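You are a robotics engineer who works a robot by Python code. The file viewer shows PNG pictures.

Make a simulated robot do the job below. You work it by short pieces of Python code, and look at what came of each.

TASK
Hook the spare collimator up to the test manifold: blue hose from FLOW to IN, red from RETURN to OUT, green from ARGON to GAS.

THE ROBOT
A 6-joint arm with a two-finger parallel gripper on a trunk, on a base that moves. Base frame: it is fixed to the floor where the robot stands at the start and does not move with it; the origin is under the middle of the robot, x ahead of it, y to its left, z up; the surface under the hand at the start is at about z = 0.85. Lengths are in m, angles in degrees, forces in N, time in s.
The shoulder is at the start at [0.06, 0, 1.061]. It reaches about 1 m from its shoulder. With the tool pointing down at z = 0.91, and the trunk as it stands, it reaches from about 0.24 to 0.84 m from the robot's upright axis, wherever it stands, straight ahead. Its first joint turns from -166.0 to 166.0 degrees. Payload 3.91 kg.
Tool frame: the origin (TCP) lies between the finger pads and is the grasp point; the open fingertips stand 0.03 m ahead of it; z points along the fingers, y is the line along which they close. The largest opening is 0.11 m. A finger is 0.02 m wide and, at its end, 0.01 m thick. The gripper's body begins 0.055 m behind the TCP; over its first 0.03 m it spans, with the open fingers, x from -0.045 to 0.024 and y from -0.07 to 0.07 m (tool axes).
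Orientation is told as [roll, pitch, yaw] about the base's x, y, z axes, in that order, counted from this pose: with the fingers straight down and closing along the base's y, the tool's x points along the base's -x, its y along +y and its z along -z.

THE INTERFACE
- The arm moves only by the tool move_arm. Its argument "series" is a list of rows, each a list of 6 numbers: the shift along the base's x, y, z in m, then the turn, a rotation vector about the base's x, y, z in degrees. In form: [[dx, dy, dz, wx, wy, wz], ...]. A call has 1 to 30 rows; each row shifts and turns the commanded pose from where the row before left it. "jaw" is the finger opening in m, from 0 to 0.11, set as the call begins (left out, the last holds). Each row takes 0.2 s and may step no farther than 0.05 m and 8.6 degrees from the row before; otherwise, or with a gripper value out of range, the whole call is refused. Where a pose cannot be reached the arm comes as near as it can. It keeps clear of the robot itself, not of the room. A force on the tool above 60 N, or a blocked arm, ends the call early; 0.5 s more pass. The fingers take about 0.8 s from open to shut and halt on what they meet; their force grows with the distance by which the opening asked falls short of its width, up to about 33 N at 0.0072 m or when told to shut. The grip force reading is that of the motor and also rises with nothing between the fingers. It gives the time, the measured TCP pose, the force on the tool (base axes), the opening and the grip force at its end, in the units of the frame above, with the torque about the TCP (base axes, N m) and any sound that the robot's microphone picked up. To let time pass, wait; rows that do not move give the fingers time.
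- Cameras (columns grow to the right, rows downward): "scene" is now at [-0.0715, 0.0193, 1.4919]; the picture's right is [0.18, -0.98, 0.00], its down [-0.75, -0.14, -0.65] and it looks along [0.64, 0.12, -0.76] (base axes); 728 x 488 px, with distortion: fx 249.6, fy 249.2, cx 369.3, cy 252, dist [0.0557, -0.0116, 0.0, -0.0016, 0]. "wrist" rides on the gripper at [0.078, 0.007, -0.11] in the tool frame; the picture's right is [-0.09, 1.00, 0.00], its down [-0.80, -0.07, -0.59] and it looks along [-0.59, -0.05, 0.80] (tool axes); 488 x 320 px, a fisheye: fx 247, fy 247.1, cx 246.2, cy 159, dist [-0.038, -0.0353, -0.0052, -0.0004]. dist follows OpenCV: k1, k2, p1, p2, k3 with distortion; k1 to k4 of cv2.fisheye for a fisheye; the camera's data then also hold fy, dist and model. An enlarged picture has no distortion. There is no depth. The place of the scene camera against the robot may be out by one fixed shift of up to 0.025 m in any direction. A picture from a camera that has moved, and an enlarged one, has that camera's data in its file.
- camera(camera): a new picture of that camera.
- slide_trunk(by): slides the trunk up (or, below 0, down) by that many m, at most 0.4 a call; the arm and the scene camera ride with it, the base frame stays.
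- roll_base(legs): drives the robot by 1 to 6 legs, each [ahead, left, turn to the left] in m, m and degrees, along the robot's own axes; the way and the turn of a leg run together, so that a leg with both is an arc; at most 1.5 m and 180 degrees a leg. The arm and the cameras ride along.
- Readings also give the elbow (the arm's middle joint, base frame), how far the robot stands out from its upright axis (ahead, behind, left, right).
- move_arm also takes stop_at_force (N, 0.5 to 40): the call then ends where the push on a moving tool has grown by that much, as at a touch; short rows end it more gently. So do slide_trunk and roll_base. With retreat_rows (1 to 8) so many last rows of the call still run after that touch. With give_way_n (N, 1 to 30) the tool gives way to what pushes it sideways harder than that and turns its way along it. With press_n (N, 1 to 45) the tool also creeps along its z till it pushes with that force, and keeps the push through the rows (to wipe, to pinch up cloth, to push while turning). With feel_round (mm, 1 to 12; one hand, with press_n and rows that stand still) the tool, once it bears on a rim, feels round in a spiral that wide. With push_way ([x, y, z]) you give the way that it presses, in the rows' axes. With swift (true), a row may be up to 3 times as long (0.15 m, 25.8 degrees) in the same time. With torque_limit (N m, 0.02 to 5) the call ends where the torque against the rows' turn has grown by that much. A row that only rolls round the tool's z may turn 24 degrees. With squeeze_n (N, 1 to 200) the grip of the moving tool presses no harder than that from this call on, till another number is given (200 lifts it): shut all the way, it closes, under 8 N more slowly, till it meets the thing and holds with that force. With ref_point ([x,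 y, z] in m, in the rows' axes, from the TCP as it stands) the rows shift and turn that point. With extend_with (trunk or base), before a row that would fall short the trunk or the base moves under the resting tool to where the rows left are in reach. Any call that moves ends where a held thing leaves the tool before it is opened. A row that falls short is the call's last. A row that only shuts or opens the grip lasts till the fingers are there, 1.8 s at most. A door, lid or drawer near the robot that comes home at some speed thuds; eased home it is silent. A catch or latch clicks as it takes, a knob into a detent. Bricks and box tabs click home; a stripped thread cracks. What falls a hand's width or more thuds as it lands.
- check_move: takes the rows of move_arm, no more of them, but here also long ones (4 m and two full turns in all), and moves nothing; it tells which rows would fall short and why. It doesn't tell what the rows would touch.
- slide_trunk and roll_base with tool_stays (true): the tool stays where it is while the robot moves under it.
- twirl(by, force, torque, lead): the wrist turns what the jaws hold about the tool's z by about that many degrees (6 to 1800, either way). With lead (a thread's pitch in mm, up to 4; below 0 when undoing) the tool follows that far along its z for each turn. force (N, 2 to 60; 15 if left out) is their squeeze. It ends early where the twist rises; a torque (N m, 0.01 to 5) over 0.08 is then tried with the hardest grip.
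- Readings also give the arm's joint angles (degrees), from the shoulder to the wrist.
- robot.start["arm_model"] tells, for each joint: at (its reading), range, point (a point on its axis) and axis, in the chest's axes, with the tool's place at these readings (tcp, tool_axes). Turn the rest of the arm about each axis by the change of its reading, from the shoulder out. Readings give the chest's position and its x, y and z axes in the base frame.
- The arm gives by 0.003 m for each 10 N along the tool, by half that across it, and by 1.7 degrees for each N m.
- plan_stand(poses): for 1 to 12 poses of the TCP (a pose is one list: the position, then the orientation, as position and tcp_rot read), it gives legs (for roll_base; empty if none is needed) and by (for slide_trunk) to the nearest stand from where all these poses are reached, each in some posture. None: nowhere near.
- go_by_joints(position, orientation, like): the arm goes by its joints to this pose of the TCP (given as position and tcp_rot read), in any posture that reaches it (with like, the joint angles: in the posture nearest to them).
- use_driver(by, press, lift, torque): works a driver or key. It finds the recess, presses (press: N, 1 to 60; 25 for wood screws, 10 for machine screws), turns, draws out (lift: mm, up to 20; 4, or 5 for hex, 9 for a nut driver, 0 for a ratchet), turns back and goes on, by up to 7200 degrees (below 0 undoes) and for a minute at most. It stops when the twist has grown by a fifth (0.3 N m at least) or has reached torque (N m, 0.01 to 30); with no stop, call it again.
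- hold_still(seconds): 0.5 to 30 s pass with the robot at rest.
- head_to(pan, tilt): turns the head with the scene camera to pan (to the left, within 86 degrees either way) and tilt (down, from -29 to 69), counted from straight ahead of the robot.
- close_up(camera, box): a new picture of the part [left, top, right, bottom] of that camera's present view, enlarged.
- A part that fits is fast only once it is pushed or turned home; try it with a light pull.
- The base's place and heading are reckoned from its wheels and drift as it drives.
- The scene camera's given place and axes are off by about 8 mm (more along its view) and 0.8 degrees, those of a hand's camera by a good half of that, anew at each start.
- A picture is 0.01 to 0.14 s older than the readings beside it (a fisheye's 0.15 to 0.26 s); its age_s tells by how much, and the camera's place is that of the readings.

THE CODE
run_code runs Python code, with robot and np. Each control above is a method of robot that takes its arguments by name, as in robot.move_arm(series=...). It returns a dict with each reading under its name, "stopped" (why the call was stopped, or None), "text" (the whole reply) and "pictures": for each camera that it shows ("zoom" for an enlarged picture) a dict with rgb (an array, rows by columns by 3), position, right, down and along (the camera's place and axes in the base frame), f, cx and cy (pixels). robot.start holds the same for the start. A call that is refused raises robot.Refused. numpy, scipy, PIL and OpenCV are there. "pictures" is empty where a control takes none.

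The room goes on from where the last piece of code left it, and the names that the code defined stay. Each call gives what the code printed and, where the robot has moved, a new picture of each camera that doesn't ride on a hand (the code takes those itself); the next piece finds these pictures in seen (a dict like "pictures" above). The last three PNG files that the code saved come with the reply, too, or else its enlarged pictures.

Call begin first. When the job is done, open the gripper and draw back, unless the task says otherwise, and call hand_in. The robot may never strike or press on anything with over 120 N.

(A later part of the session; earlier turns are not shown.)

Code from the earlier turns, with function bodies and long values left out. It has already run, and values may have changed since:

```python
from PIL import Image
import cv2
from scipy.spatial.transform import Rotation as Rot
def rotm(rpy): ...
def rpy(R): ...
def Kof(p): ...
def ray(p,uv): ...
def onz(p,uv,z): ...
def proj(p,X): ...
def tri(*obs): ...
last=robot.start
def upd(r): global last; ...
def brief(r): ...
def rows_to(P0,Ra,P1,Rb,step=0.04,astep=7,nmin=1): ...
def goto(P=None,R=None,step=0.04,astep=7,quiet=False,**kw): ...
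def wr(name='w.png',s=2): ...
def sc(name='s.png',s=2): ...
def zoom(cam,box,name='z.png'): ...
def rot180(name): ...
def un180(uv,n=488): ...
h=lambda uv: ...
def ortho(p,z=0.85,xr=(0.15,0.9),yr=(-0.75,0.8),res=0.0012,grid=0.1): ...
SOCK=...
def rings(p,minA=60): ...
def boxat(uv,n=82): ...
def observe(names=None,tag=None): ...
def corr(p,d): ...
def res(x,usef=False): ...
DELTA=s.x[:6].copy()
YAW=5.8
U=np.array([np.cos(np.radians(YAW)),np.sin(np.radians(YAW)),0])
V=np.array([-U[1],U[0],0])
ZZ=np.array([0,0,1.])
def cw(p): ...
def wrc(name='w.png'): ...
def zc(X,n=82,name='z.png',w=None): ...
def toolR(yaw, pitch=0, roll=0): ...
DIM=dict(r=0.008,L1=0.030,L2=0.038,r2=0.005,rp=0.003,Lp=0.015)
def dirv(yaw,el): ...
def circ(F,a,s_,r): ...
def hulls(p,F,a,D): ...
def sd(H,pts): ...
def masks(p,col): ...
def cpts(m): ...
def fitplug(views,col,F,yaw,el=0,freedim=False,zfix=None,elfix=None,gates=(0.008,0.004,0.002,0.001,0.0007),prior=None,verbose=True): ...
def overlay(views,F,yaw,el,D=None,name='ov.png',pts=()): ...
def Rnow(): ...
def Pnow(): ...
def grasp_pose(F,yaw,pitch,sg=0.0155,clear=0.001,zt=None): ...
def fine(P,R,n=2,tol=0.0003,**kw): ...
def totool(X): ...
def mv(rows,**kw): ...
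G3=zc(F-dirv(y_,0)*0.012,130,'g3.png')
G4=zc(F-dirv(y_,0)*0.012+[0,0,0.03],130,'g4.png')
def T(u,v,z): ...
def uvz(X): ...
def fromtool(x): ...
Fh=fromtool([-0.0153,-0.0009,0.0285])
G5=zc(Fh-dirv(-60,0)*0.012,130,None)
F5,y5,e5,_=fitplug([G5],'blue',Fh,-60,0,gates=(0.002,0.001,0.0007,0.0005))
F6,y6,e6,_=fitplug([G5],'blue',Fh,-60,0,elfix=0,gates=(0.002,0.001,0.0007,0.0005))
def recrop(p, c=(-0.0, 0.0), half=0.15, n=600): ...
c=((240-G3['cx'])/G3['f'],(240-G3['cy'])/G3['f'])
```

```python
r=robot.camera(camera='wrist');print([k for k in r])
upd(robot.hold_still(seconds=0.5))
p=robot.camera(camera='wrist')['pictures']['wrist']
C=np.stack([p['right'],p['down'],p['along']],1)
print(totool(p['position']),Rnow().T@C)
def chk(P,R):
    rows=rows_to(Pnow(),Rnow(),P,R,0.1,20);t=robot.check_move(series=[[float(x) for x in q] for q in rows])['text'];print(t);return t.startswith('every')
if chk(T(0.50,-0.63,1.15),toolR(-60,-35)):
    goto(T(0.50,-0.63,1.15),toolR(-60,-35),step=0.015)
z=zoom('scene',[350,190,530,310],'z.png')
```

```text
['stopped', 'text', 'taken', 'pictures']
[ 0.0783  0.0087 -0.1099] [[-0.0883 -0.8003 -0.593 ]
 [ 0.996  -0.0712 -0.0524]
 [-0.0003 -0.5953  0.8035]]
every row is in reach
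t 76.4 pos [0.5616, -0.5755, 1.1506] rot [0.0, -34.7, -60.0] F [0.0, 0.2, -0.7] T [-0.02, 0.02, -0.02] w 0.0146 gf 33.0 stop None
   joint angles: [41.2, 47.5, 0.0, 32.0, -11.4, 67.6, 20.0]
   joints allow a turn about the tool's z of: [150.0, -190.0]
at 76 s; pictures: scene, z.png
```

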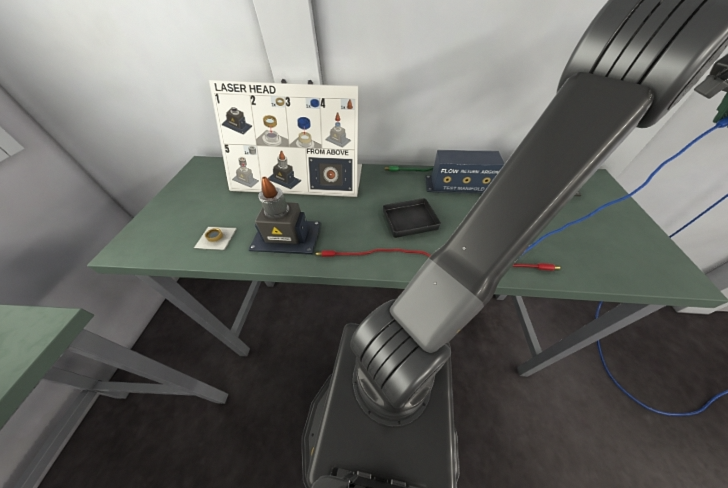

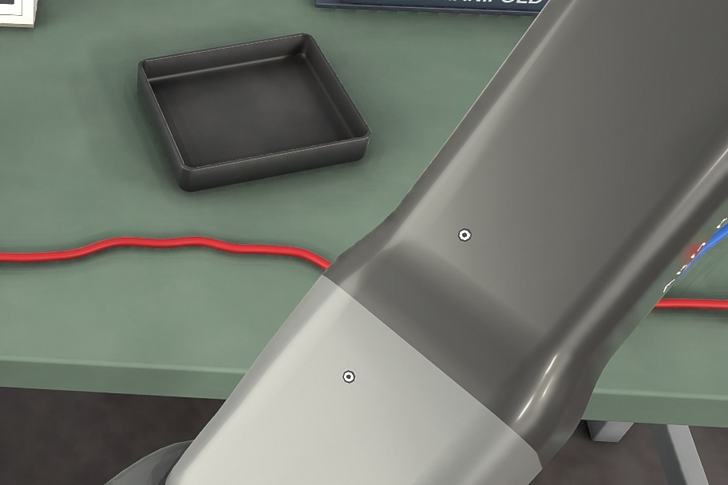

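```python
goto(T(0.49,-0.62,0.895),toolR(-60,-12),step=0.015)
r=mv([[0,0,-0.002]]*8,stop_at_force=2.5);brief(r)
r=mv([[0,0,0.0005],[0,0,0]],jaw=0.034);brief(r)
r=mv([[0,0,0.02]]*5)
w=wrc('w0.png')
goto(T(0.38,-0.30,1.12),toolR(6,0))
upd(robot.hold_still(seconds=0.5))
w=wrc();ortho(w,z=0.856,xr=(0.22,0.75),yr=(-0.75,0.25),res=0.001).save('o.png')
```

```text
t 80.6 pos [0.5514, -0.5682, 0.8928] rot [0.2, -12.1, -60.6] F [0.5, 0.6, 0.0] T [0.03, -0.01, -0.01] w 0.0146 gf 32.7 stop None
   joint angles: [43.2, 62.3, 0.0, 38.5, -3.7, 67.5, 18.3]
   joints allow a turn about the tool's z of: [150.0, -190.0]
t 82.8 pos [0.551, -0.5673, 0.8824] rot [0.2, -12.2, -60.4] F [-0.6, 0.6, 0.9] T [-0.02, 0.01, -0.01] w 0.0146 gf 33.1 stop stopped in row 8: the force on the tool changed by as much as was asked; the commanded pose now lies on the row's line, as far along as the tool got
   joint angles: [43.2, 62.8, 0.0, 39.2, -3.7, 66.2, 18.4]
   joints allow a turn about the tool's z of: [150.0, -190.0]
   stopped in row 8: the force on the tool changed by as much as was asked; the commanded pose now lies on the row's line, as far along as the tool got
t 83.7 pos [0.5511, -0.5675, 0.8826] rot [0.1, -12.1, -60.4] F [-0.1, 0.3, 0.2] T [-0.01, 0.02, -0.02] w 0.0346 gf 0.1 stop None
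   joint angles: [43.2, 62.8, 0.0, 39.1, -3.7, 66.4, 18.4]
   joints allow a turn about the tool's z of: [150.0, -190.0]
t 88.3 pos [0.4103, -0.26, 1.1194] rot [-0.1, -0.3, 6.2] F [0.1, 0.6, 0.1] T [0.02, -0.01, 0.01] w 0.0346 gf 0.0 stop None
   joint angles: [28.0, 16.2, 0.0, 76.3, 0.0, 87.1, -34.2]
   joints allow a turn about the tool's z of: [200.0, -130.0]
at 89 s; pictures: scene, w0.png, w.png, o.png
```

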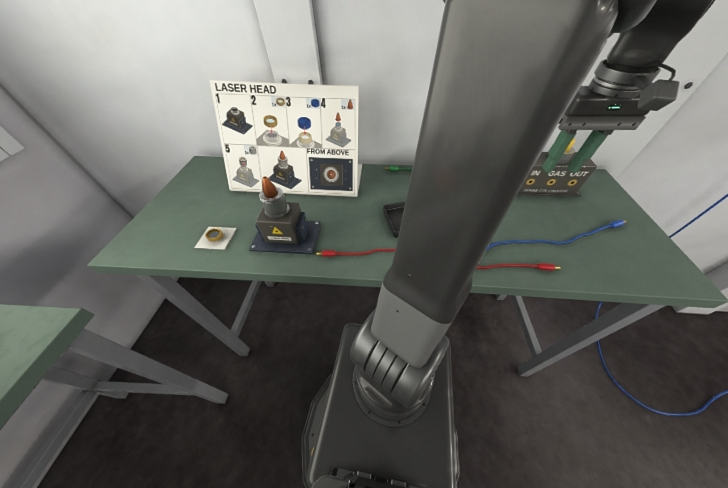

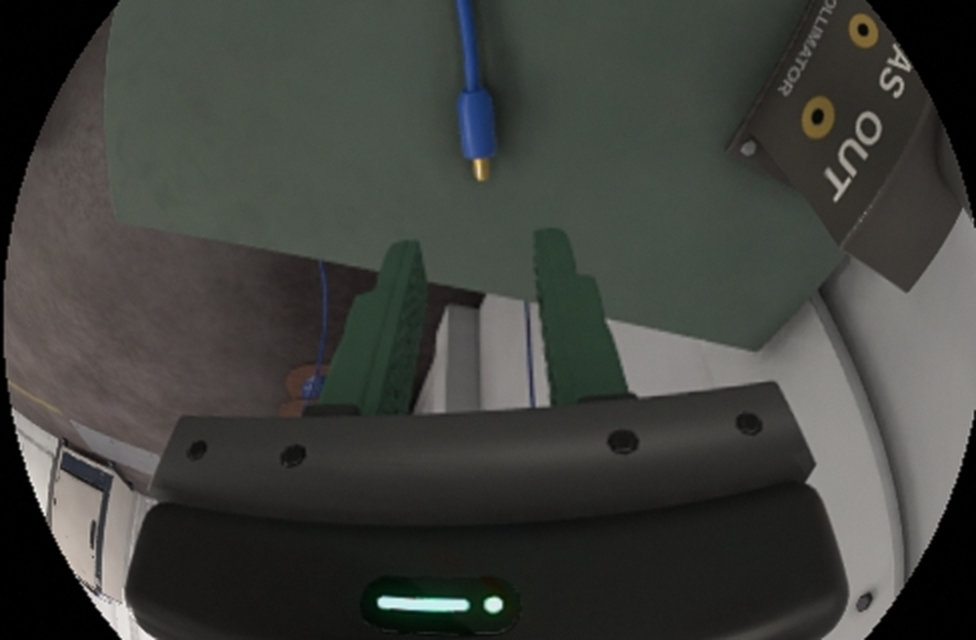

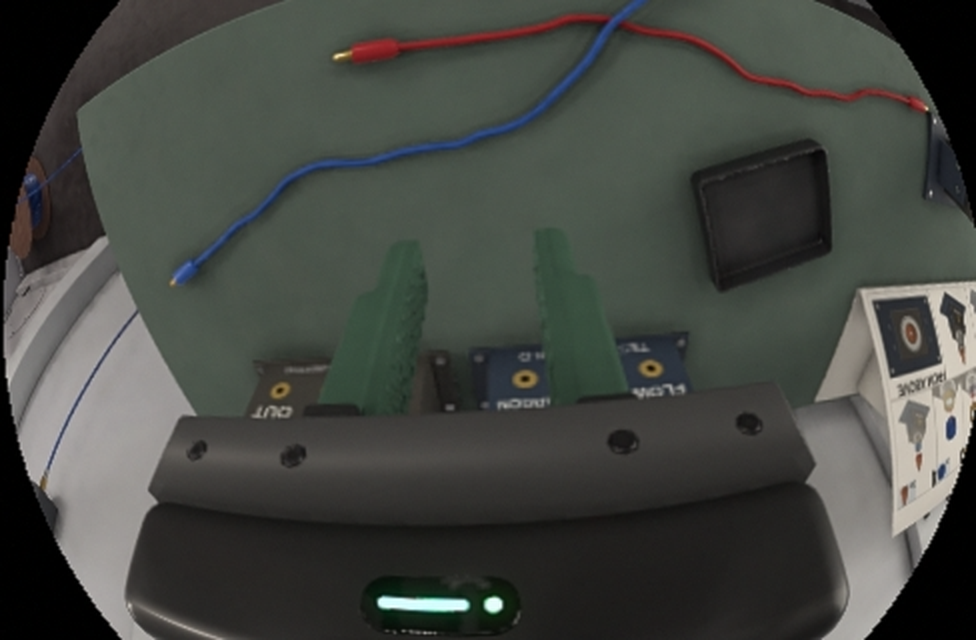

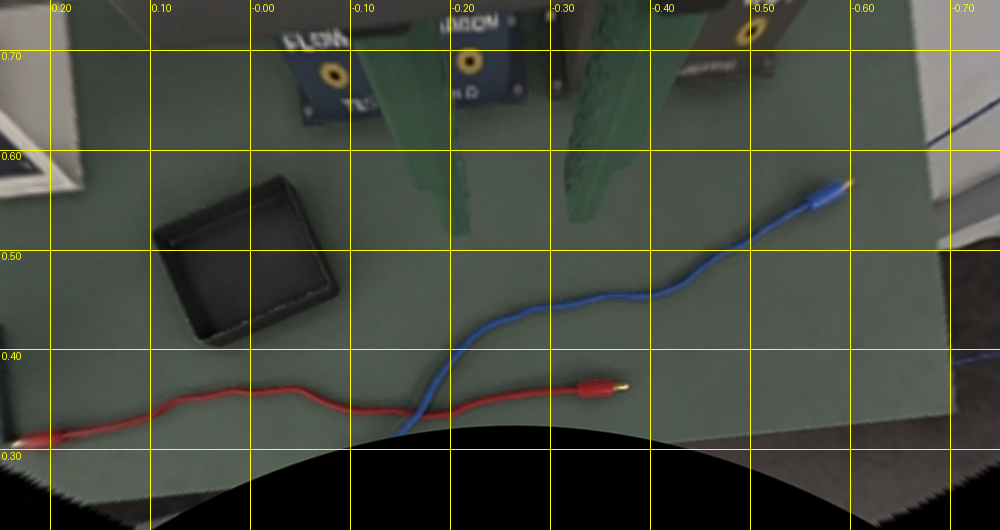

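```python
goto([0.33,-0.16,1.03],toolR(60,0))
upd(robot.hold_still(seconds=0.5))
w=wrc();ortho(w,z=0.858,xr=(0.15,0.5),yr=(-0.35,0.1),res=0.0005,grid=0.05).save('o.png')
```

```text
t 90.8 pos [0.3286, -0.1591, 1.0298] rot [0.2, 0.5, 60.0] F [-0.2, -1.0, -0.2] T [-0.03, 0.0, 0.01] w 0.0346 gf 0.0 stop None
   joint angles: [18.4, 4.0, 0.0, 104.3, -0.5, 72.1, -78.1]
   joints allow a turn about the tool's z of: [250.0, -90.0]
at 91 s; pictures: scene, w.png, o.png
```

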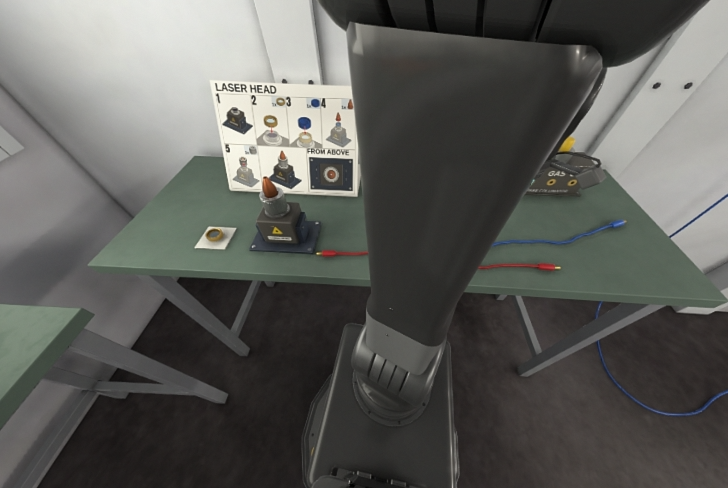

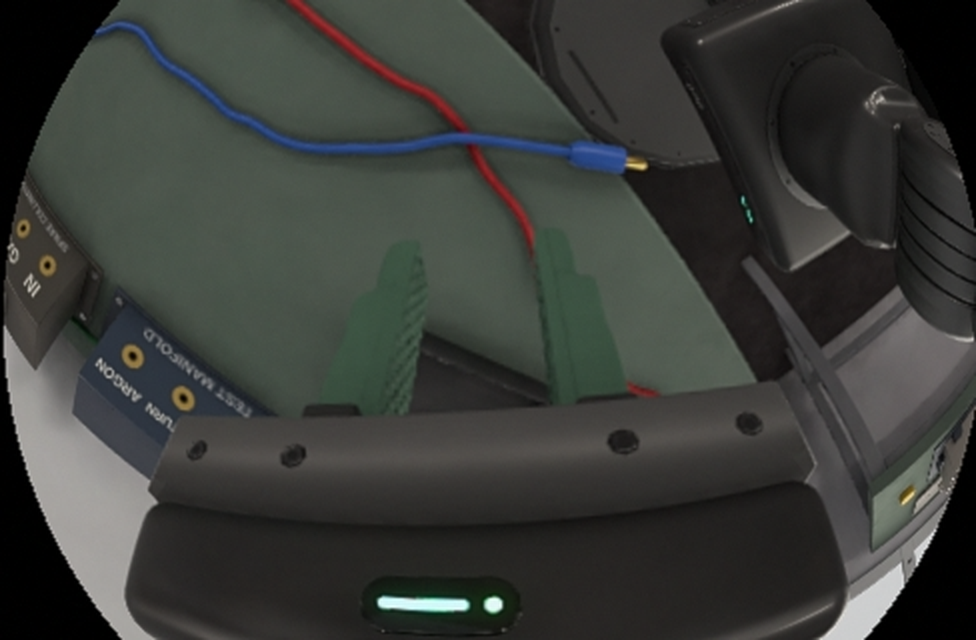

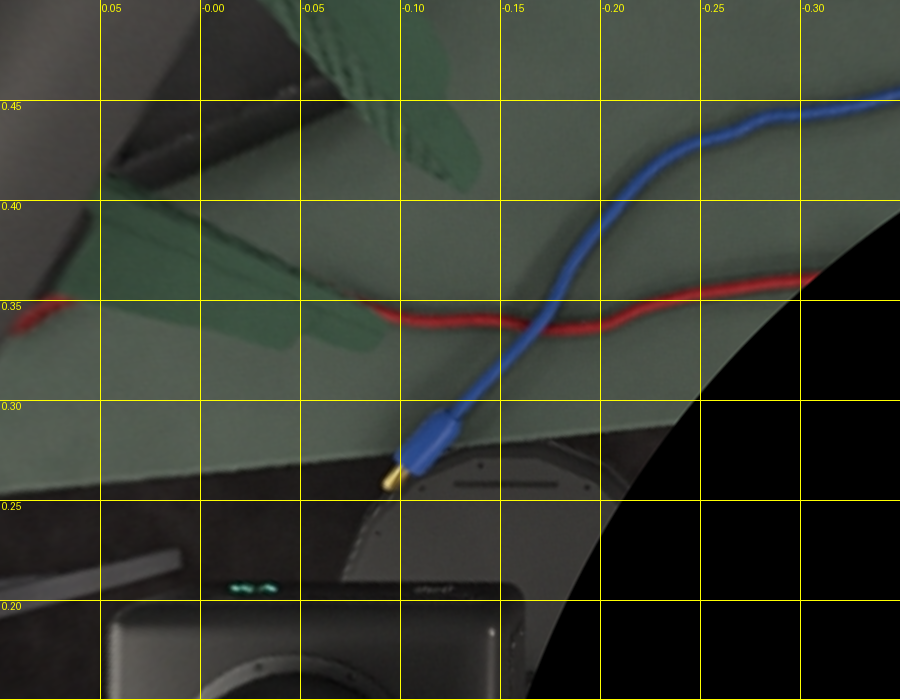

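```python
def settle(): return upd(robot.hold_still(seconds=0.5))
Fg=np.array([0.268,-0.104,0.8606])
goto([0.29,-0.135,0.95],toolR(90,0),jaw=0.06);settle()
B1=zc(Fg-dirv(141,0)*0.012,100,None)
P,R=grasp_pose(Fg,141,-12)
if chk(P,R):
    goto(P+[0,0,0.045],R,jaw=0.04);settle()
    B2=zc(Fg-dirv(141,0)*0.012,110,None)
    F,y_,e_,_=fitplug([B1,B2],'blue',Fg,141,0)
    overlay([B1,B2],F,y_,e_)
```

```text
t 92.8 pos [0.2887, -0.1368, 0.9518] rot [-0.1, -0.3, 90.2] F [0.7, -0.5, 0.6] T [0.01, -0.01, 0.0] w 0.0597 gf 0.0 stop None
   joint angles: [16.8, 4.7, 0.0, 118.6, 0.4, 56.6, -107.2]
   joints allow a turn about the tool's z of: [280.0, -60.0]
every row is in reach
t 95.4 pos [0.2847, -0.115, 0.9271] rot [0.1, -12.2, 141.3] F [1.0, 0.4, -0.4] T [-0.01, 0.0, 0.0] w 0.0406 gf 0.2 stop None
   joint angles: [16.1, 11.7, 0.0, 116.2, 5.2, 63.5, -160.2]
   joints allow a turn about the tool's z of: [330.0, -10.0]
F [ 0.2671 -0.1026  0.8577] yaw 137.0 el -3.3 rms 0.20 [(376, 115), (397, 89)]
at 96 s; pictures: scene, ov.png
```

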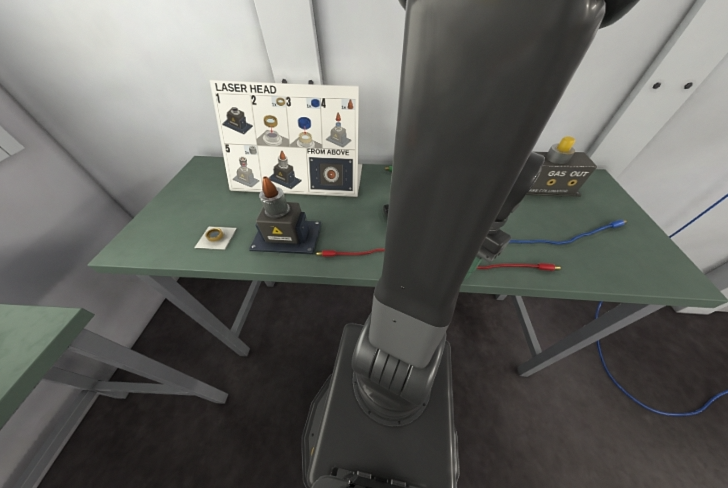

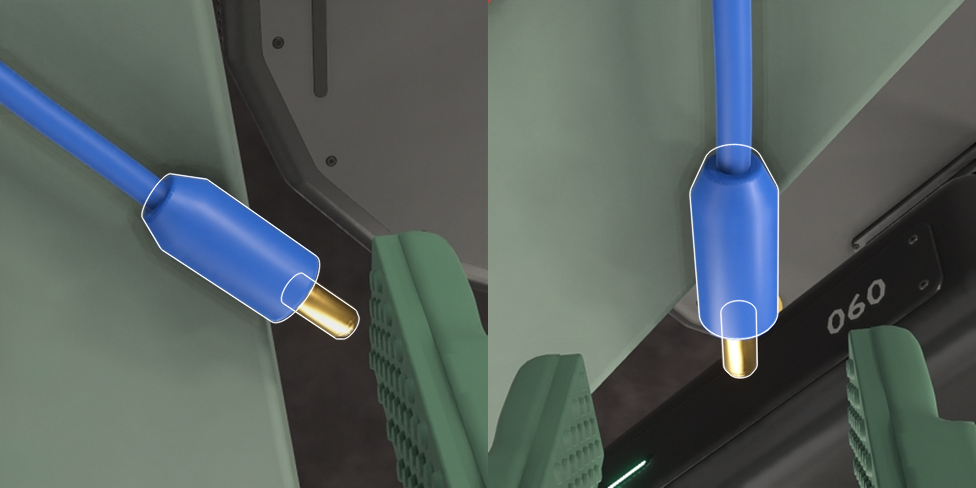

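```python
DIM.update(L2=0.034,r2=0.0046)
MOUNT_t=np.array([0.078,0.007,-0.11])
settle();p=robot.camera(camera='wrist')['pictures']['wrist'];print(totool(p['position']))
P,R=grasp_pose(F,y_,-12,zt=0.8503,clear=0.0005);print(P)
goto(P+[0,0,0.015],R,step=0.01);settle()
B3=zc(F-dirv(y_,0)*0.012,120,None)
F3,y3,e3,_=fitplug([B3],'blue',F,y_,e_,zfix=F[2],elfix=e_,gates=(0.004,0.002,0.001,0.0007))
P,R=grasp_pose(F3,y3,-12,zt=0.8503,clear=0.0005);print(P)
goto(P+[0,0,0.005],R,step=0.005)
d=P-Pnow()
r=mv([d/4]*4+[[0,0,0]],stop_at_force=3);brief(r);settle()
B4=zc(F-dirv(y_,0)*0.012,120,None)
F4,y4,e4,_=fitplug([B4],'blue',F3,y3,e_,gates=(0.004,0.002,0.001,0.0007));print(totool(F4))
overlay([B3,B4],F4,y4,e4)
```

```text
[ 0.0795  0.0061 -0.1106]
[ 0.2823 -0.1167  0.8822]
t 97.5 pos [0.283, -0.118, 0.8982] rot [-0.3, -11.8, 137.0] F [0.1, 0.3, 0.6] T [0.02, 0.02, 0.0] w 0.0406 gf 0.1 stop None
   joint angles: [17.3, 15.3, 0.0, 118.7, 6.3, 56.7, -158.3]
   joints allow a turn about the tool's z of: [330.0, -10.0]
F [ 0.2665 -0.1021  0.8577] yaw 137.1 el -3.3 rms 0.10 [(385, 80)] 
[ 0.2817 -0.1162  0.8822]
t 99.0 pos [0.2817, -0.1156, 0.8881] rot [0.2, -12.2, 137.0] F [-0.8, 0.6, -0.4] T [-0.04, -0.01, 0.02] w 0.0406 gf 0.1 stop None
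   joint angles: [16.8, 16.9, 0.0, 119.5, 6.3, 54.7, -158.0]
   joints allow a turn about the tool's z of: [330.0, -10.0]
t 100.2 pos [0.2818, -0.1167, 0.8813] rot [0.2, -12.2, 137.0] F [-0.4, -0.6, -0.3] T [0.01, 0.04, -0.01] w 0.0406 gf 0.0 stop None
   joint angles: [16.9, 18.0, 0.0, 119.8, 6.4, 53.4, -158.2]
   joints allow a turn about the tool's z of: [330.0, -10.0]
F [ 0.2663 -0.1032  0.8588] yaw 137.2 el -3.1 rms 0.14 [(405, 74)] 
[-0.0154  0.0007  0.0266]
at 101 s; pictures: scene, ov.png
```

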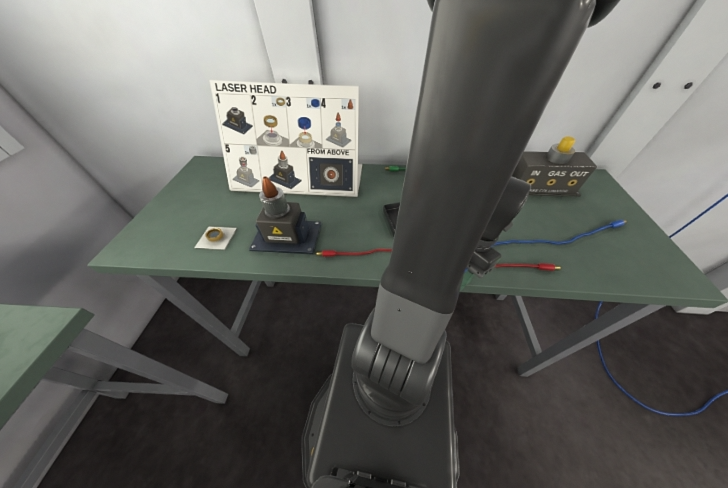

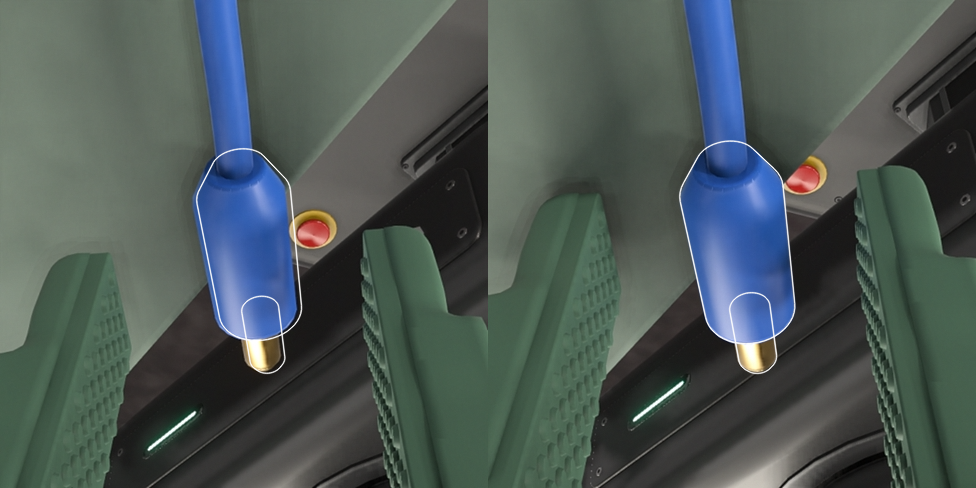

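```python
def tocam(p,X): return np.stack([p['right'],p['down'],p['along']])@(np.array(X)-p['position'])
def tocamv(p,a): return np.stack([p['right'],p['down'],p['along']])@np.array(a)
def fromcam(p,x): return p['position']+np.stack([p['right'],p['down'],p['along']],1)@np.array(x)
def fromcamv(p,a): return np.stack([p['right'],p['down'],p['along']],1)@np.array(a)
def yawel(a): return np.degrees(np.arctan2(a[1],a[0])),np.degrees(np.arcsin(a[2]))
HB=[180,80,300,200]
r=mv([[0,0,0]]*3,jaw=0.0);brief(r)
B5=cw(zoom('wrist',HB,None))
HF=tocam(B4,F4);HA=tocamv(B4,dirv(y4,e4));print(HF,HA)
r=mv([[0,0,0.01]]*5+[[0,0,0]]*2);brief(r)
B6=cw(zoom('wrist',HB,None))
ims=[]
for b in (B5,B6):
    Fx,yx,ex,_=fitplug([b],'blue',fromcam(b,HF),*yawel(fromcamv(b,HA)),gates=(0.002,0.001,0.0007,0.0005));print(tocam(b,Fx),tocamv(b,dirv(yx,ex)))
    overlay([b],Fx,yx,ex,name='t.png');ims.append(np.array(Image.open('t.png')))
Image.fromarray(np.hstack(ims)).save('t.png')
```

```text
t 101.9 pos [0.2808, -0.1159, 0.882] rot [0.2, -12.2, 137.0] F [-0.9, -1.1, -0.1] T [0.02, -0.01, -0.04] w 0.0145 gf 32.9 stop None
   mean force: [0.04, 0.19, -0.02]
   joint angles: [16.8, 17.9, 0.0, 119.9, 6.4, 53.3, -158.2]
   joints allow a turn about the tool's z of: [330.0, -10.0]
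[-0.0016 -0.0058  0.166 ] [0.0945 0.6143 0.7833]
t 103.5 pos [0.2811, -0.1139, 0.9325] rot [0.2, -12.2, 137.0] F [-0.3, -0.2, 0.1] T [0.04, 0.0, 0.0] w 0.0145 gf 32.9 stop None
   mean force: [-0.17, -0.12, -0.07]
   joint angles: [16.7, 10.7, 0.0, 116.4, 5.8, 64.0, -156.8]
   joints allow a turn about the tool's z of: [330.0, -10.0]
F [ 0.2666 -0.1019  0.8585] yaw 137.4 el -3.1 rms 0.15 [(224, 76)] 
[-0.0027 -0.0062  0.1647] [0.1012 0.6125 0.784 ]
F [ 0.2664 -0.1019  0.9091] yaw 137.4 el -4.0 rms 0.15 [(216, 72)] 
[-0.0028 -0.0063  0.1648] [0.0974 0.6011 0.7933]
at 104 s; pictures: scene, t.png
```

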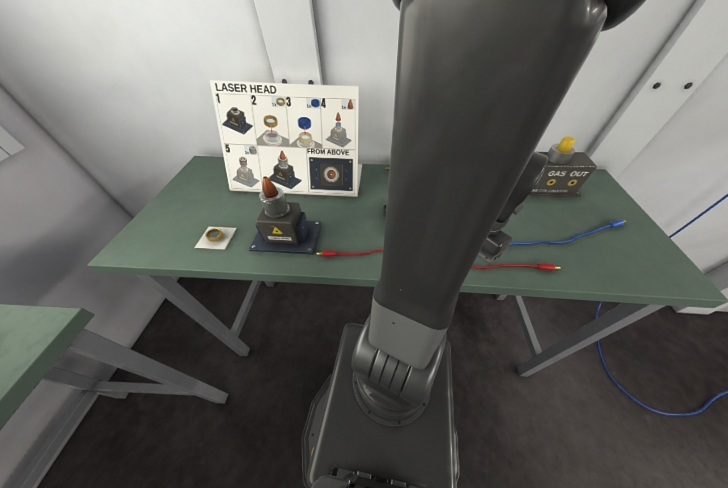

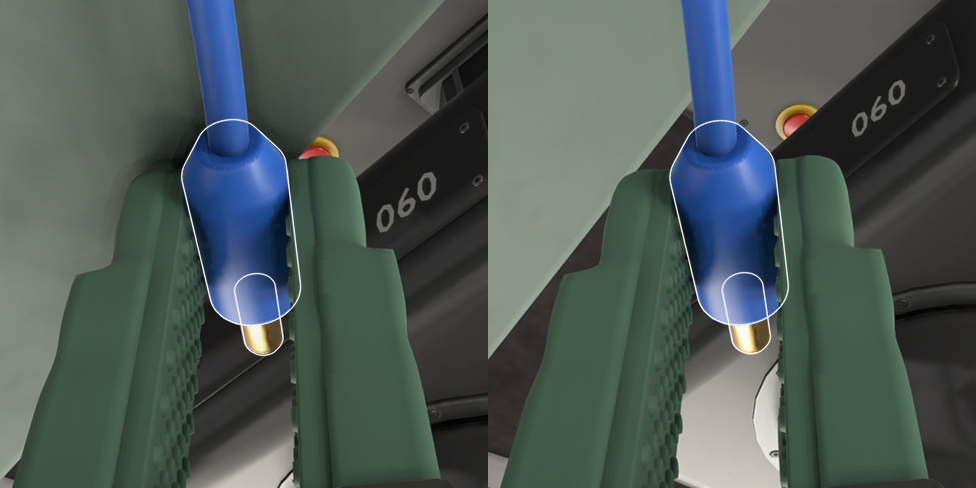

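```python
Cn=np.array([[-0.0883,-0.8003,-0.593],[0.996,-0.0712,-0.0524],[-0.0003,-0.5953,0.8035]]);Cn=Rot.from_matrix(Cn).as_matrix()
MT=MOUNT_t+Cn@DELTA[:3];MC=Cn@Rot.from_rotvec(DELTA[3:]).as_matrix()
HF=np.array([-0.0027,-0.0062,0.165]);HA=np.array([0.099,0.609,0.787]);HA/=np.linalg.norm(HA)
def hand():
    return MT+MC@HF,MC@HA
def insert_pose(S,gap):
    f,a=hand()
    pitch=-np.degrees(np.arctan2(a[2],-a[0]));dy=np.degrees(np.arcsin(a[1]))
    R=toolR(YAW-dy,pitch)
    Fw=np.array(S)-U*(gap+DIM['Lp'])
    return Fw-R@f,R
print(hand());P,R=insert_pose(SOCK['FLOW'],0.03);print(P,rpy(R),R@hand()[1],U)
goto([0.36,-0.07,0.99],toolR(105,-13),step=0.015)
goto([0.46,-0.06,0.99],toolR(60,-14),step=0.015,astep=5)
goto(P+[-0.02,0,0.03],R,step=0.015,astep=5)
goto(P,R,step=0.01);settle()
w=wrc()
```

```text
(array([-0.0152,  0.0005,  0.026 ]), array([-0.9638,  0.0052,  0.2667]))
[ 0.5684 -0.1109  0.9221] [  0.     -15.4692   5.5017] [0.9949 0.1011 0.    ] [0.9949 0.1011 0.    ]
t 105.7 pos [0.3609, -0.072, 0.9906] rot [-0.2, -12.8, 104.9] F [-0.4, 0.1, -0.4] T [0.0, 0.06, -0.05] w 0.0145 gf 33.0 stop None
   joint angles: [9.4, 9.8, 0.0, 104.3, 12.4, 71.6, -118.8]
   joints allow a turn about the tool's z of: [290.0, -50.0]
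t 108.0 pos [0.4603, -0.0611, 0.9877] rot [-0.1, -14.2, 60.1] F [0.3, 0.4, -0.9] T [0.0, -0.01, 0.03] w 0.0145 gf 32.9 stop None
   joint angles: [6.1, 17.0, 0.0, 95.9, 14.7, 61.9, -72.6]
   joints allow a turn about the tool's z of: [240.0, -100.0]
t 111.1 pos [0.5482, -0.1108, 0.9532] rot [-0.2, -15.5, 5.4] F [0.3, 0.8, -0.2] T [0.01, 0.04, 0.01] w 0.0145 gf 32.8 stop None
   joint angles: [6.4, 27.0, 0.0, 91.0, 4.1, 46.8, -14.3]
   joints allow a turn about the tool's z of: [180.0, -150.0]
t 112.4 pos [0.5682, -0.1097, 0.9206] rot [0.4, -15.3, 5.4] F [0.4, -0.1, -0.7] T [-0.02, 0.03, -0.01] w 0.0145 gf 32.6 stop None
   joint angles: [6.4, 32.0, 0.0, 89.5, 5.0, 43.7, -15.0]
   joints allow a turn about the tool's z of: [180.0, -150.0]
at 113 s; pictures: scene, w.png
```

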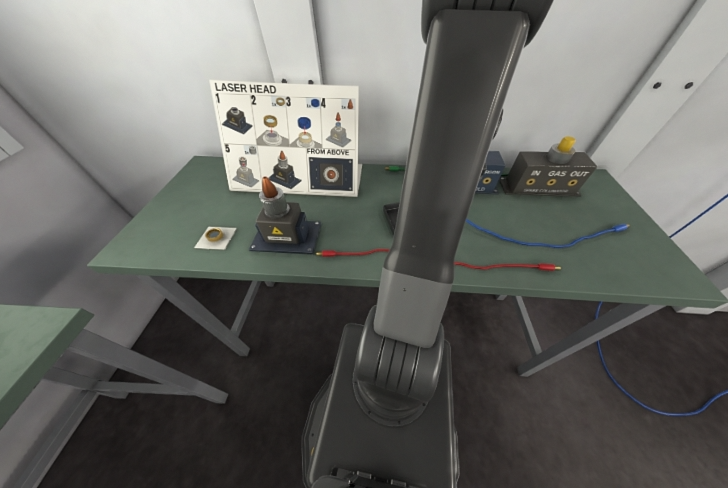

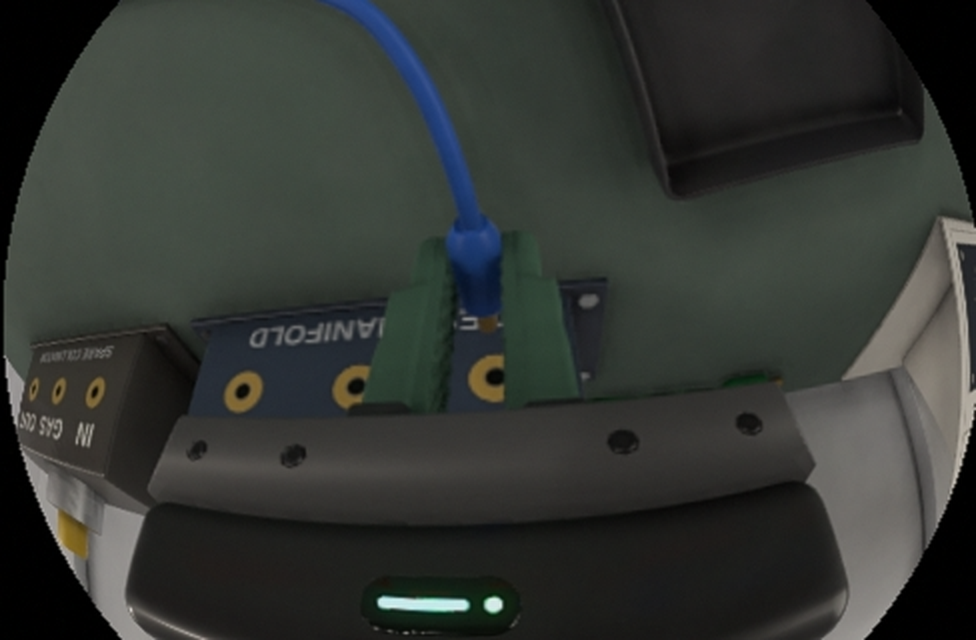

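```python
def hole(p,X,tol=0.006):
    im=cv2.GaussianBlur(p['rgb'],(0,0),0.8).astype(int);e=proj(p,X)[0];k=((np.array(X)-p['position'])@p['along'])/p['f']
    yy,xx=np.mgrid[:im.shape[0],:im.shape[1]]
    near=np.hypot(xx-e[0],yy-e[1])*k<0.012
    hsv=cv2.cvtColor(im.astype(np.uint8),cv2.COLOR_RGB2HSV)
    yel=(hsv[...,0]>14)&(hsv[...,0]<32)&(hsv[...,1]>80)&(hsv[...,2]>60)&near
    if yel.sum()<30: return None
    Rr=im[...,0];lvl=np.median(Rr[yel])
    m=((Rr<lvl*0.45)&(np.abs(im[...,1]-im[...,0])<20)&(np.abs(im[...,2]-im[...,0])<18)&near).astype(np.uint8)
    cs,_=cv2.findContours(m,cv2.RETR_EXTERNAL,cv2.CHAIN_APPROX_NONE);best=None
    for c in cs:
        if len(c)<15: continue
        el=cv2.fitEllipse(c);dmax=max(el[1])*k;d=np.linalg.norm(np.array(el[0])-e)*k
        if 0.005<dmax<0.011 and d<tol and (best is None or d<best[0]): best=(d,el,dmax,cv2.contourArea(c)/(np.pi*el[1][0]*el[1][1]/4))
    return best
def onpanel(p,uv,u0):
    o,d=ray(p,uv);return o+d*(u0-o@U)/(d@U)
UP=float(np.mean([SOCK[n]@U for n in SOCK]));print(UP,[uvz(SOCK[n]) for n in SOCK])
def pinfit(b,col):
    Fx,yx,ex,_=fitplug([b],col,fromcam(b,HF),*yawel(fromcamv(b,HA)),gates=(0.002,0.001,0.0007,0.0005),verbose=False);return Fx,yx,ex
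HB2=[190,100,300,210]
b=cw(zoom('wrist',HB2,None));hl=hole(b,SOCK['FLOW']);print(hl)
Fh=fromcam(b,HF);ah=fromcamv(b,HA);print('tip',uvz(Fh+ah*0.016),yawel(ah))
if hl: print('hole',uvz(onpanel(b,hl[1][0],UP)))
overlay([b],Fh,*yawel(ah),name='t.png',pts=[SOCK['FLOW']])
b2=zc(SOCK['ARG'],82,'t2.png');h2=hole(b2,SOCK['ARG']);print(h2,uvz(onpanel(b2,h2[1][0],UP)))
```

```text
0.6221839739804381 [array([ 0.6219, -0.1674,  0.901 ]), array([ 0.6218, -0.2276,  0.9017]), array([ 0.6222, -0.2874,  0.9016]), array([ 0.6228, -0.4171,  0.9014]), array([ 0.6224, -0.4768,  0.9019]), array([ 0.622 , -0.5362,  0.9026])]
(np.float64(0.0005821827718053595), ((256.9955749511719, 389.4871826171875), (38.487640380859375, 42.18114471435547), 81.95642852783203), np.float64(0.00799450796443381), 0.9881912778149677)
tip [ 0.5923 -0.1671  0.8986] (np.float64(5.767781507544878), np.float64(-0.16799018895115977))
hole [ 0.6222 -0.1676  0.9015]
(np.float64(0.0005909664598394045), ((290.8443908691406, 216.3069610595703), (27.312665939331055, 42.85436248779297), 55.01190948486328), np.float64(0.009470656776547615), 0.9964292337166721) [ 0.6222 -0.2869  0.9015]
at 113 s; pictures: t.png, t2.png
```

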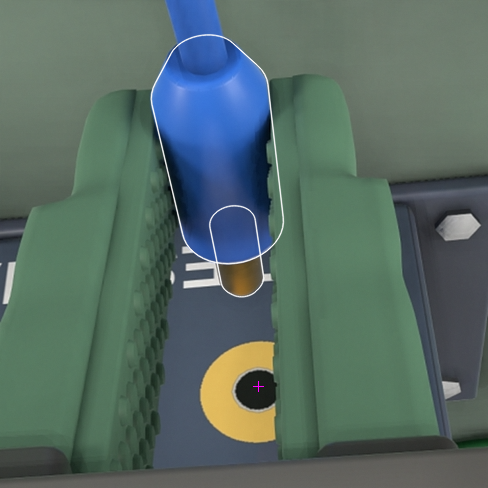

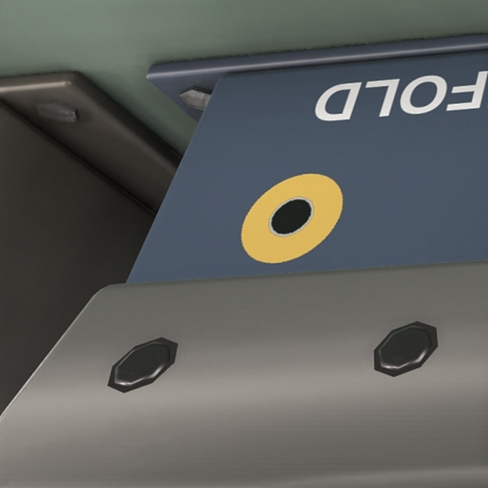

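```python
def measure(n,name='t.png',show=True):
    b=cw(zoom('wrist',HB2,None));Fh=fromcam(b,HF);ah=fromcamv(b,HA);tip=uvz(Fh+ah*0.016)
    hl=hole(b,SOCK[n]);S=uvz(onpanel(b,hl[1][0],UP)) if hl else None
    if show: overlay([b],Fh,*yawel(ah),name=name,pts=[SOCK[n]])
    print('tip',tip,'dir',np.round(yawel(ah),2),'hole',S,None if not hl else (round(hl[2],4),round(hl[3],3)),'err mm',None if S is None else np.round((S-tip)*1000,2))
    return tip,S
def step(du=0,dv=0,dz=0,n=1,hold=2,**kw):
    d=T(du,dv,dz)/n
    return mv([d]*n+[[0,0,0]]*hold,**kw)
step(0.018,-0.0005,0.003,n=3);settle()
tip,S=measure('FLOW','t1.png')
step(S[0]-tip[0]-0.005,S[1]-tip[1],S[2]-tip[2],n=2);settle()
tip,S=measure('FLOW','t2.png');brief(last)
```

```text
tip [ 0.6108 -0.1666  0.9025] dir [ 5.85 -0.21] hole [ 0.6222 -0.1662  0.9017] (np.float64(0.0088), 0.906) err mm [11.4   0.46 -0.82]
tip [ 0.6169 -0.1677  0.9014] dir [ 5.79 -0.24] hole [ 0.6222 -0.1678  0.902 ] (np.float64(0.009), 0.851) err mm [ 5.33 -0.09  0.57]
t 116.3 pos [0.593, -0.108, 0.9232] rot [0.4, -15.3, 5.4] F [-0.5, -0.1, -0.6] T [0.0, 0.01, 0.0] w 0.0145 gf 32.5 stop None
   mean force: [-0.11, 0.39, -0.22]
   joint angles: [5.8, 34.2, 0.0, 85.2, 4.6, 45.7, -14.0]
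at 116 s; pictures: scene, t1.png, t2.png
```

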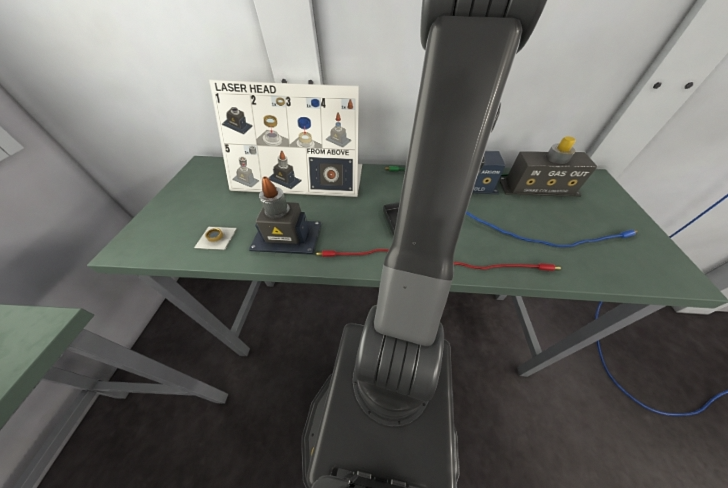

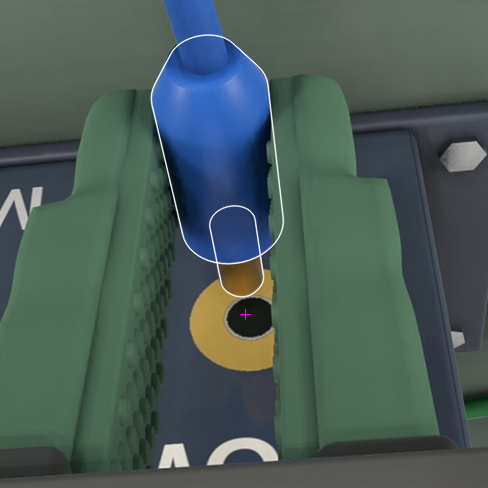

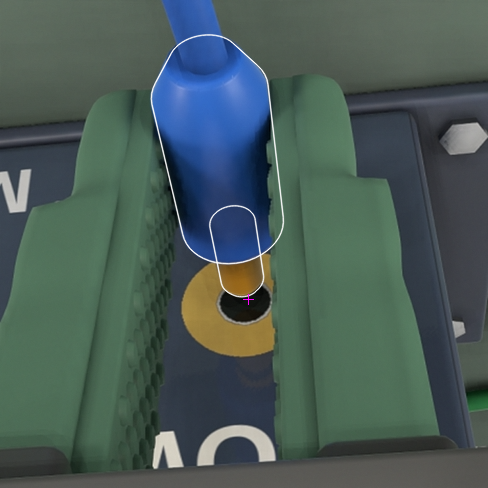

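```python
def show(tag=''):
    print(tag,'uvz',uvz(Pnow()),'tipu %.4f'%(fromtool(hand()[0]+hand()[1]*0.016)@U-UP),'F',np.round(uvz(last['ft_force']),1),'mean',None if 'mean force' not in last else np.round(uvz(last['mean force']),2),'w',last['width'],last['stopped'] and last['stopped'][:40],[l for l in last['text'].split('\n') if 'sound' in l or 'click' in l or 'hear' in l])
r=step(0.011,0,0,n=11,hold=0,stop_at_force=4);show();settle();show()
tip,S=measure('FLOW','t1.png')
```

```text
uvz [ 0.5907 -0.1661  0.924 ] tipu 0.0060 F [-2.8 -0.1 -0.4] mean None w 0.0146 None []
 uvz [ 0.5907 -0.1661  0.924 ] tipu 0.0060 F [-2.9  0.2 -1.2] mean [-2.52  0.88 -1.18] w 0.0146 None []
tip [ 0.6277 -0.166   0.9011] dir [ 5.91 -0.42] hole [ 0.6222 -0.1656  0.9021] (np.float64(0.0078), 0.027) err mm [-5.54  0.32  1.01]
at 119 s; pictures: scene, t1.png
```

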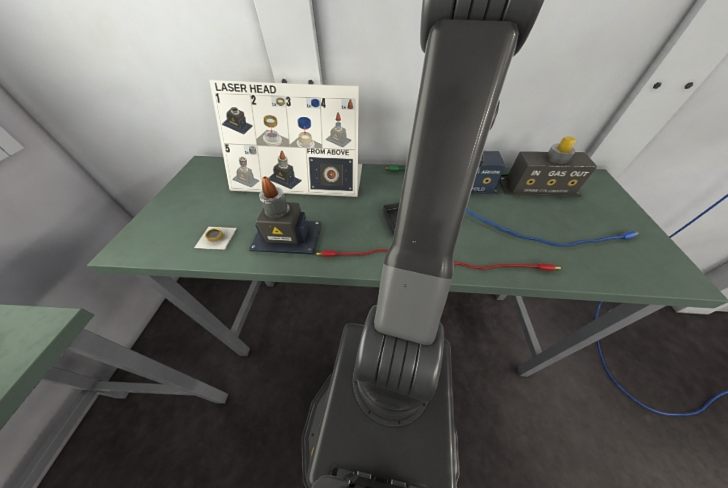

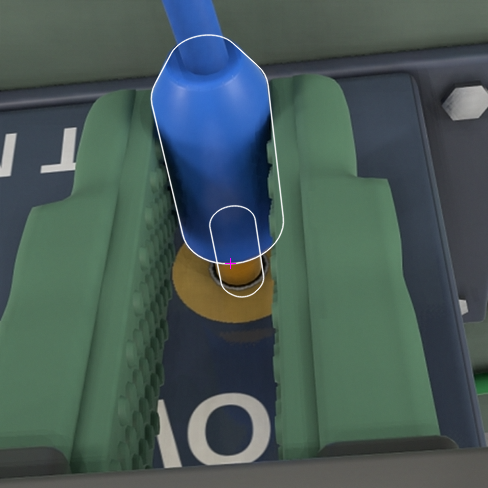

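```python
for i in range(4):
    r=step(0.003,0,0,n=3,hold=2,stop_at_force=15);show()
    if r['stopped'] or uvz(last['ft_force'])[0]<-18: break
print(r['text'])
tip,S=measure('FLOW','t1.png')
```

```text
uvz [ 0.5922 -0.1661  0.9236] tipu 0.0075 F [-2.8  0.4 -1. ] mean [-3.87  1.25 -0.04] w 0.0146 None []
 uvz [ 0.5942 -0.1675  0.924 ] tipu 0.0094 F [-3.5  0.9 -1.8] mean [-3.62  0.49 -1.81] w 0.0146 None []
 uvz [ 0.5965 -0.1674  0.9238] tipu 0.0117 F [-7.6 -0.6  0.1] mean [-7.92  0.45  0.01] w 0.0146 None []
 uvz [ 0.5959 -0.1672  0.9239] tipu 0.0109 F [-11.9   0.2   0.5] mean [-12.58   0.02  -0.67] w 0.0146 None []
t: 124.2
position: [0.6097, -0.1061, 0.9239]
tcp_rot: [0.4, -14.6, 5.5]
ft_force: [-11.9, -1.0, 0.5]
mean force: [-12.52, -1.25, -0.67]
torque: [-0.02, 0.24, 0.04]
width: 0.0146
finger_force: 32.4
joint angles: [5.3, 36.4, 0.0, 81.4, 4.1, 48.0, -13.1]
elbow: [0.2739, -0.0212, 1.3406]
joints allow a turn about the tool's z of: [180.0, -160.0]
trunk travel left (down, up): [-0.378, 0.162]
robot x, y, heading: [-0.0008, -0.0002, 0.0]
stands out: [0.641, 0.28, 0.28, 0.28]
chest position: [-0.0006, 0.0008, 0.9633]
chest axes: [[1.0, -0.0001, -0.0001], [0.0001, 1.0, 0.0004], [0.0001, -0.0004, 1.0]]
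head pan, tilt: [10.5, 49.4]
tip [ 0.6346 -0.1679  0.901 ] dir [ 5.88 -0.91] hole None None err mm None
at 124 s; pictures: scene, t1.png
```

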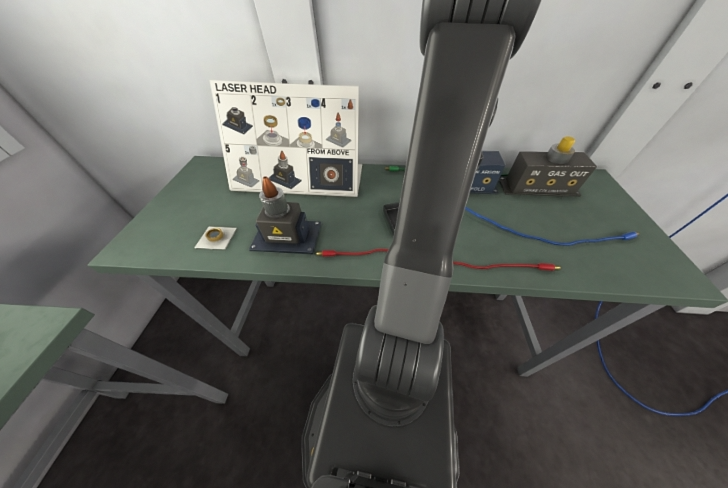

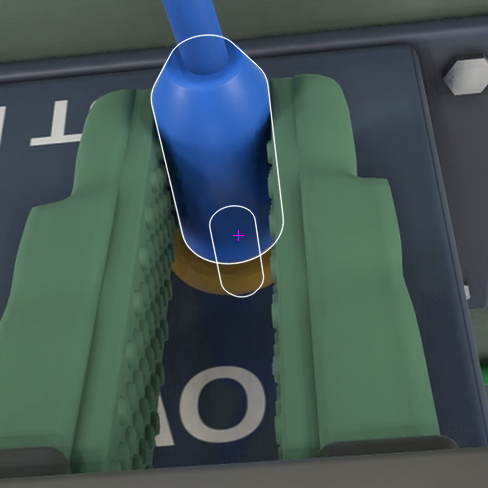

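```python
STD=('t:','position','tcp_rot','ft_force','torque:','width','finger_force','elbow','trunk travel','robot x','stands out','chest','head pan','joint','mean force')
def extra(r): return [l for l in r['text'].split('\n') if not any(l.startswith(k) for k in STD)]
def show(tag=''):
    print(tag,'uvz',uvz(Pnow()),'tipu %.4f'%(fromtool(hand()[0]+hand()[1]*0.016)@U-UP),'F',np.round(uvz(last.get('mean force',last['ft_force'])),1),'w',last['width'],[e[:90] for e in extra(last)])
for i in range(6):
    r=step(0.002,0,0,n=2,hold=2,stop_at_force=15);show()
    if r['stopped'] or uvz(last['mean force'])[0]<-26 or extra(r): break
tip,S=measure('FLOW','t1.png')
```

```text
uvz [ 0.6002 -0.1672  0.924 ] tipu 0.0153 F [-9.9 -0.1 -0.7] w 0.0146 []
 uvz [ 0.6022 -0.1668  0.9239] tipu 0.0173 F [-11.1   0.3  -0.8] w 0.0146 ['heard: snap']
tip [ 0.6397 -0.1663  0.9018] dir [ 5.88 -0.83] hole None None err mm None
at 126 s; pictures: scene, t1.png
```

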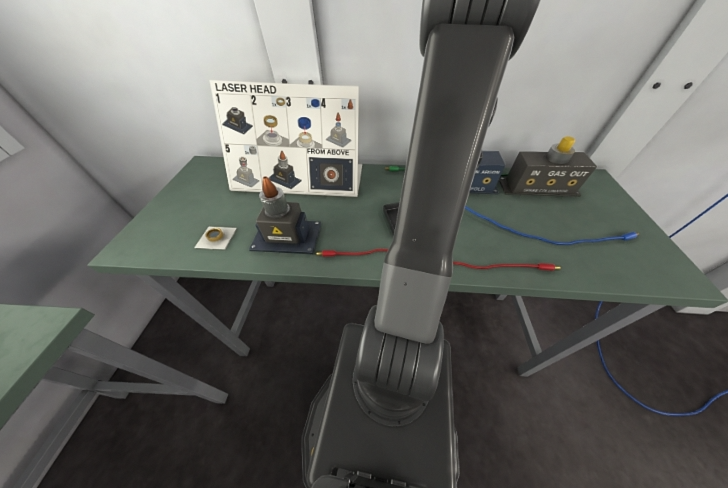

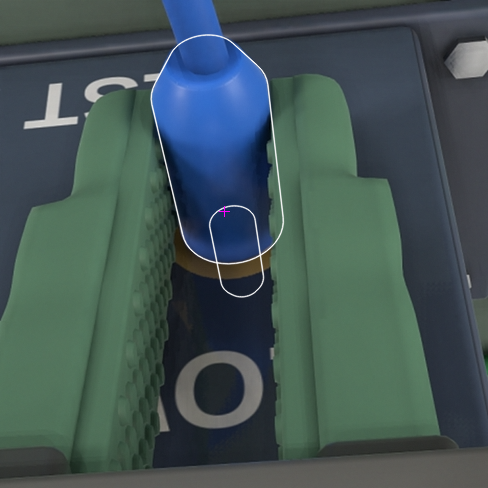

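```python
r=step(0.002,0,0,n=2,hold=3);show('push')
for i in range(10):
    r=step(-0.0012,0,0,n=1,hold=3);show('back')
    if uvz(last['mean force'])[0]>3.0: break
tip,S=measure('FLOW','t1.png')
```

```text
push uvz [ 0.6023 -0.1668  0.924 ] tipu 0.0174 F [-14.6  -0.4  -0.1] w 0.0146 []
back uvz [ 0.6023 -0.1668  0.924 ] tipu 0.0174 F [-15.1  -0.2  -0.2] w 0.0146 []
back uvz [ 0.6022 -0.1668  0.9239] tipu 0.0173 F [-10.6  -0.2  -0.6] w 0.0146 []
back uvz [ 0.6022 -0.1668  0.9239] tipu 0.0174 F [-8.1  0.1 -0.9] w 0.0146 []
back uvz [ 0.6021 -0.1668  0.9238] tipu 0.0173 F [-5.5  0.3 -0.6] w 0.0146 []
back uvz [ 0.6021 -0.1668  0.9238] tipu 0.0173 F [-3.5  0.8 -2.8] w 0.0146 []
back uvz [ 0.6021 -0.1668  0.9237] tipu 0.0174 F [-0.3  0.9 -3.7] w 0.0146 []
back uvz [ 0.6019 -0.1668  0.9236] tipu 0.0173 F [ 2.2  1.5 -2.1] w 0.0146 []
back uvz [ 0.6018 -0.1667  0.9235] tipu 0.0173 F [ 8.5 -0.6 -4.3] w 0.0146 []
tip [ 0.6392 -0.1656  0.9015] dir [5.91 0.15] hole None None err mm None
at 134 s; pictures: scene, t1.png
```

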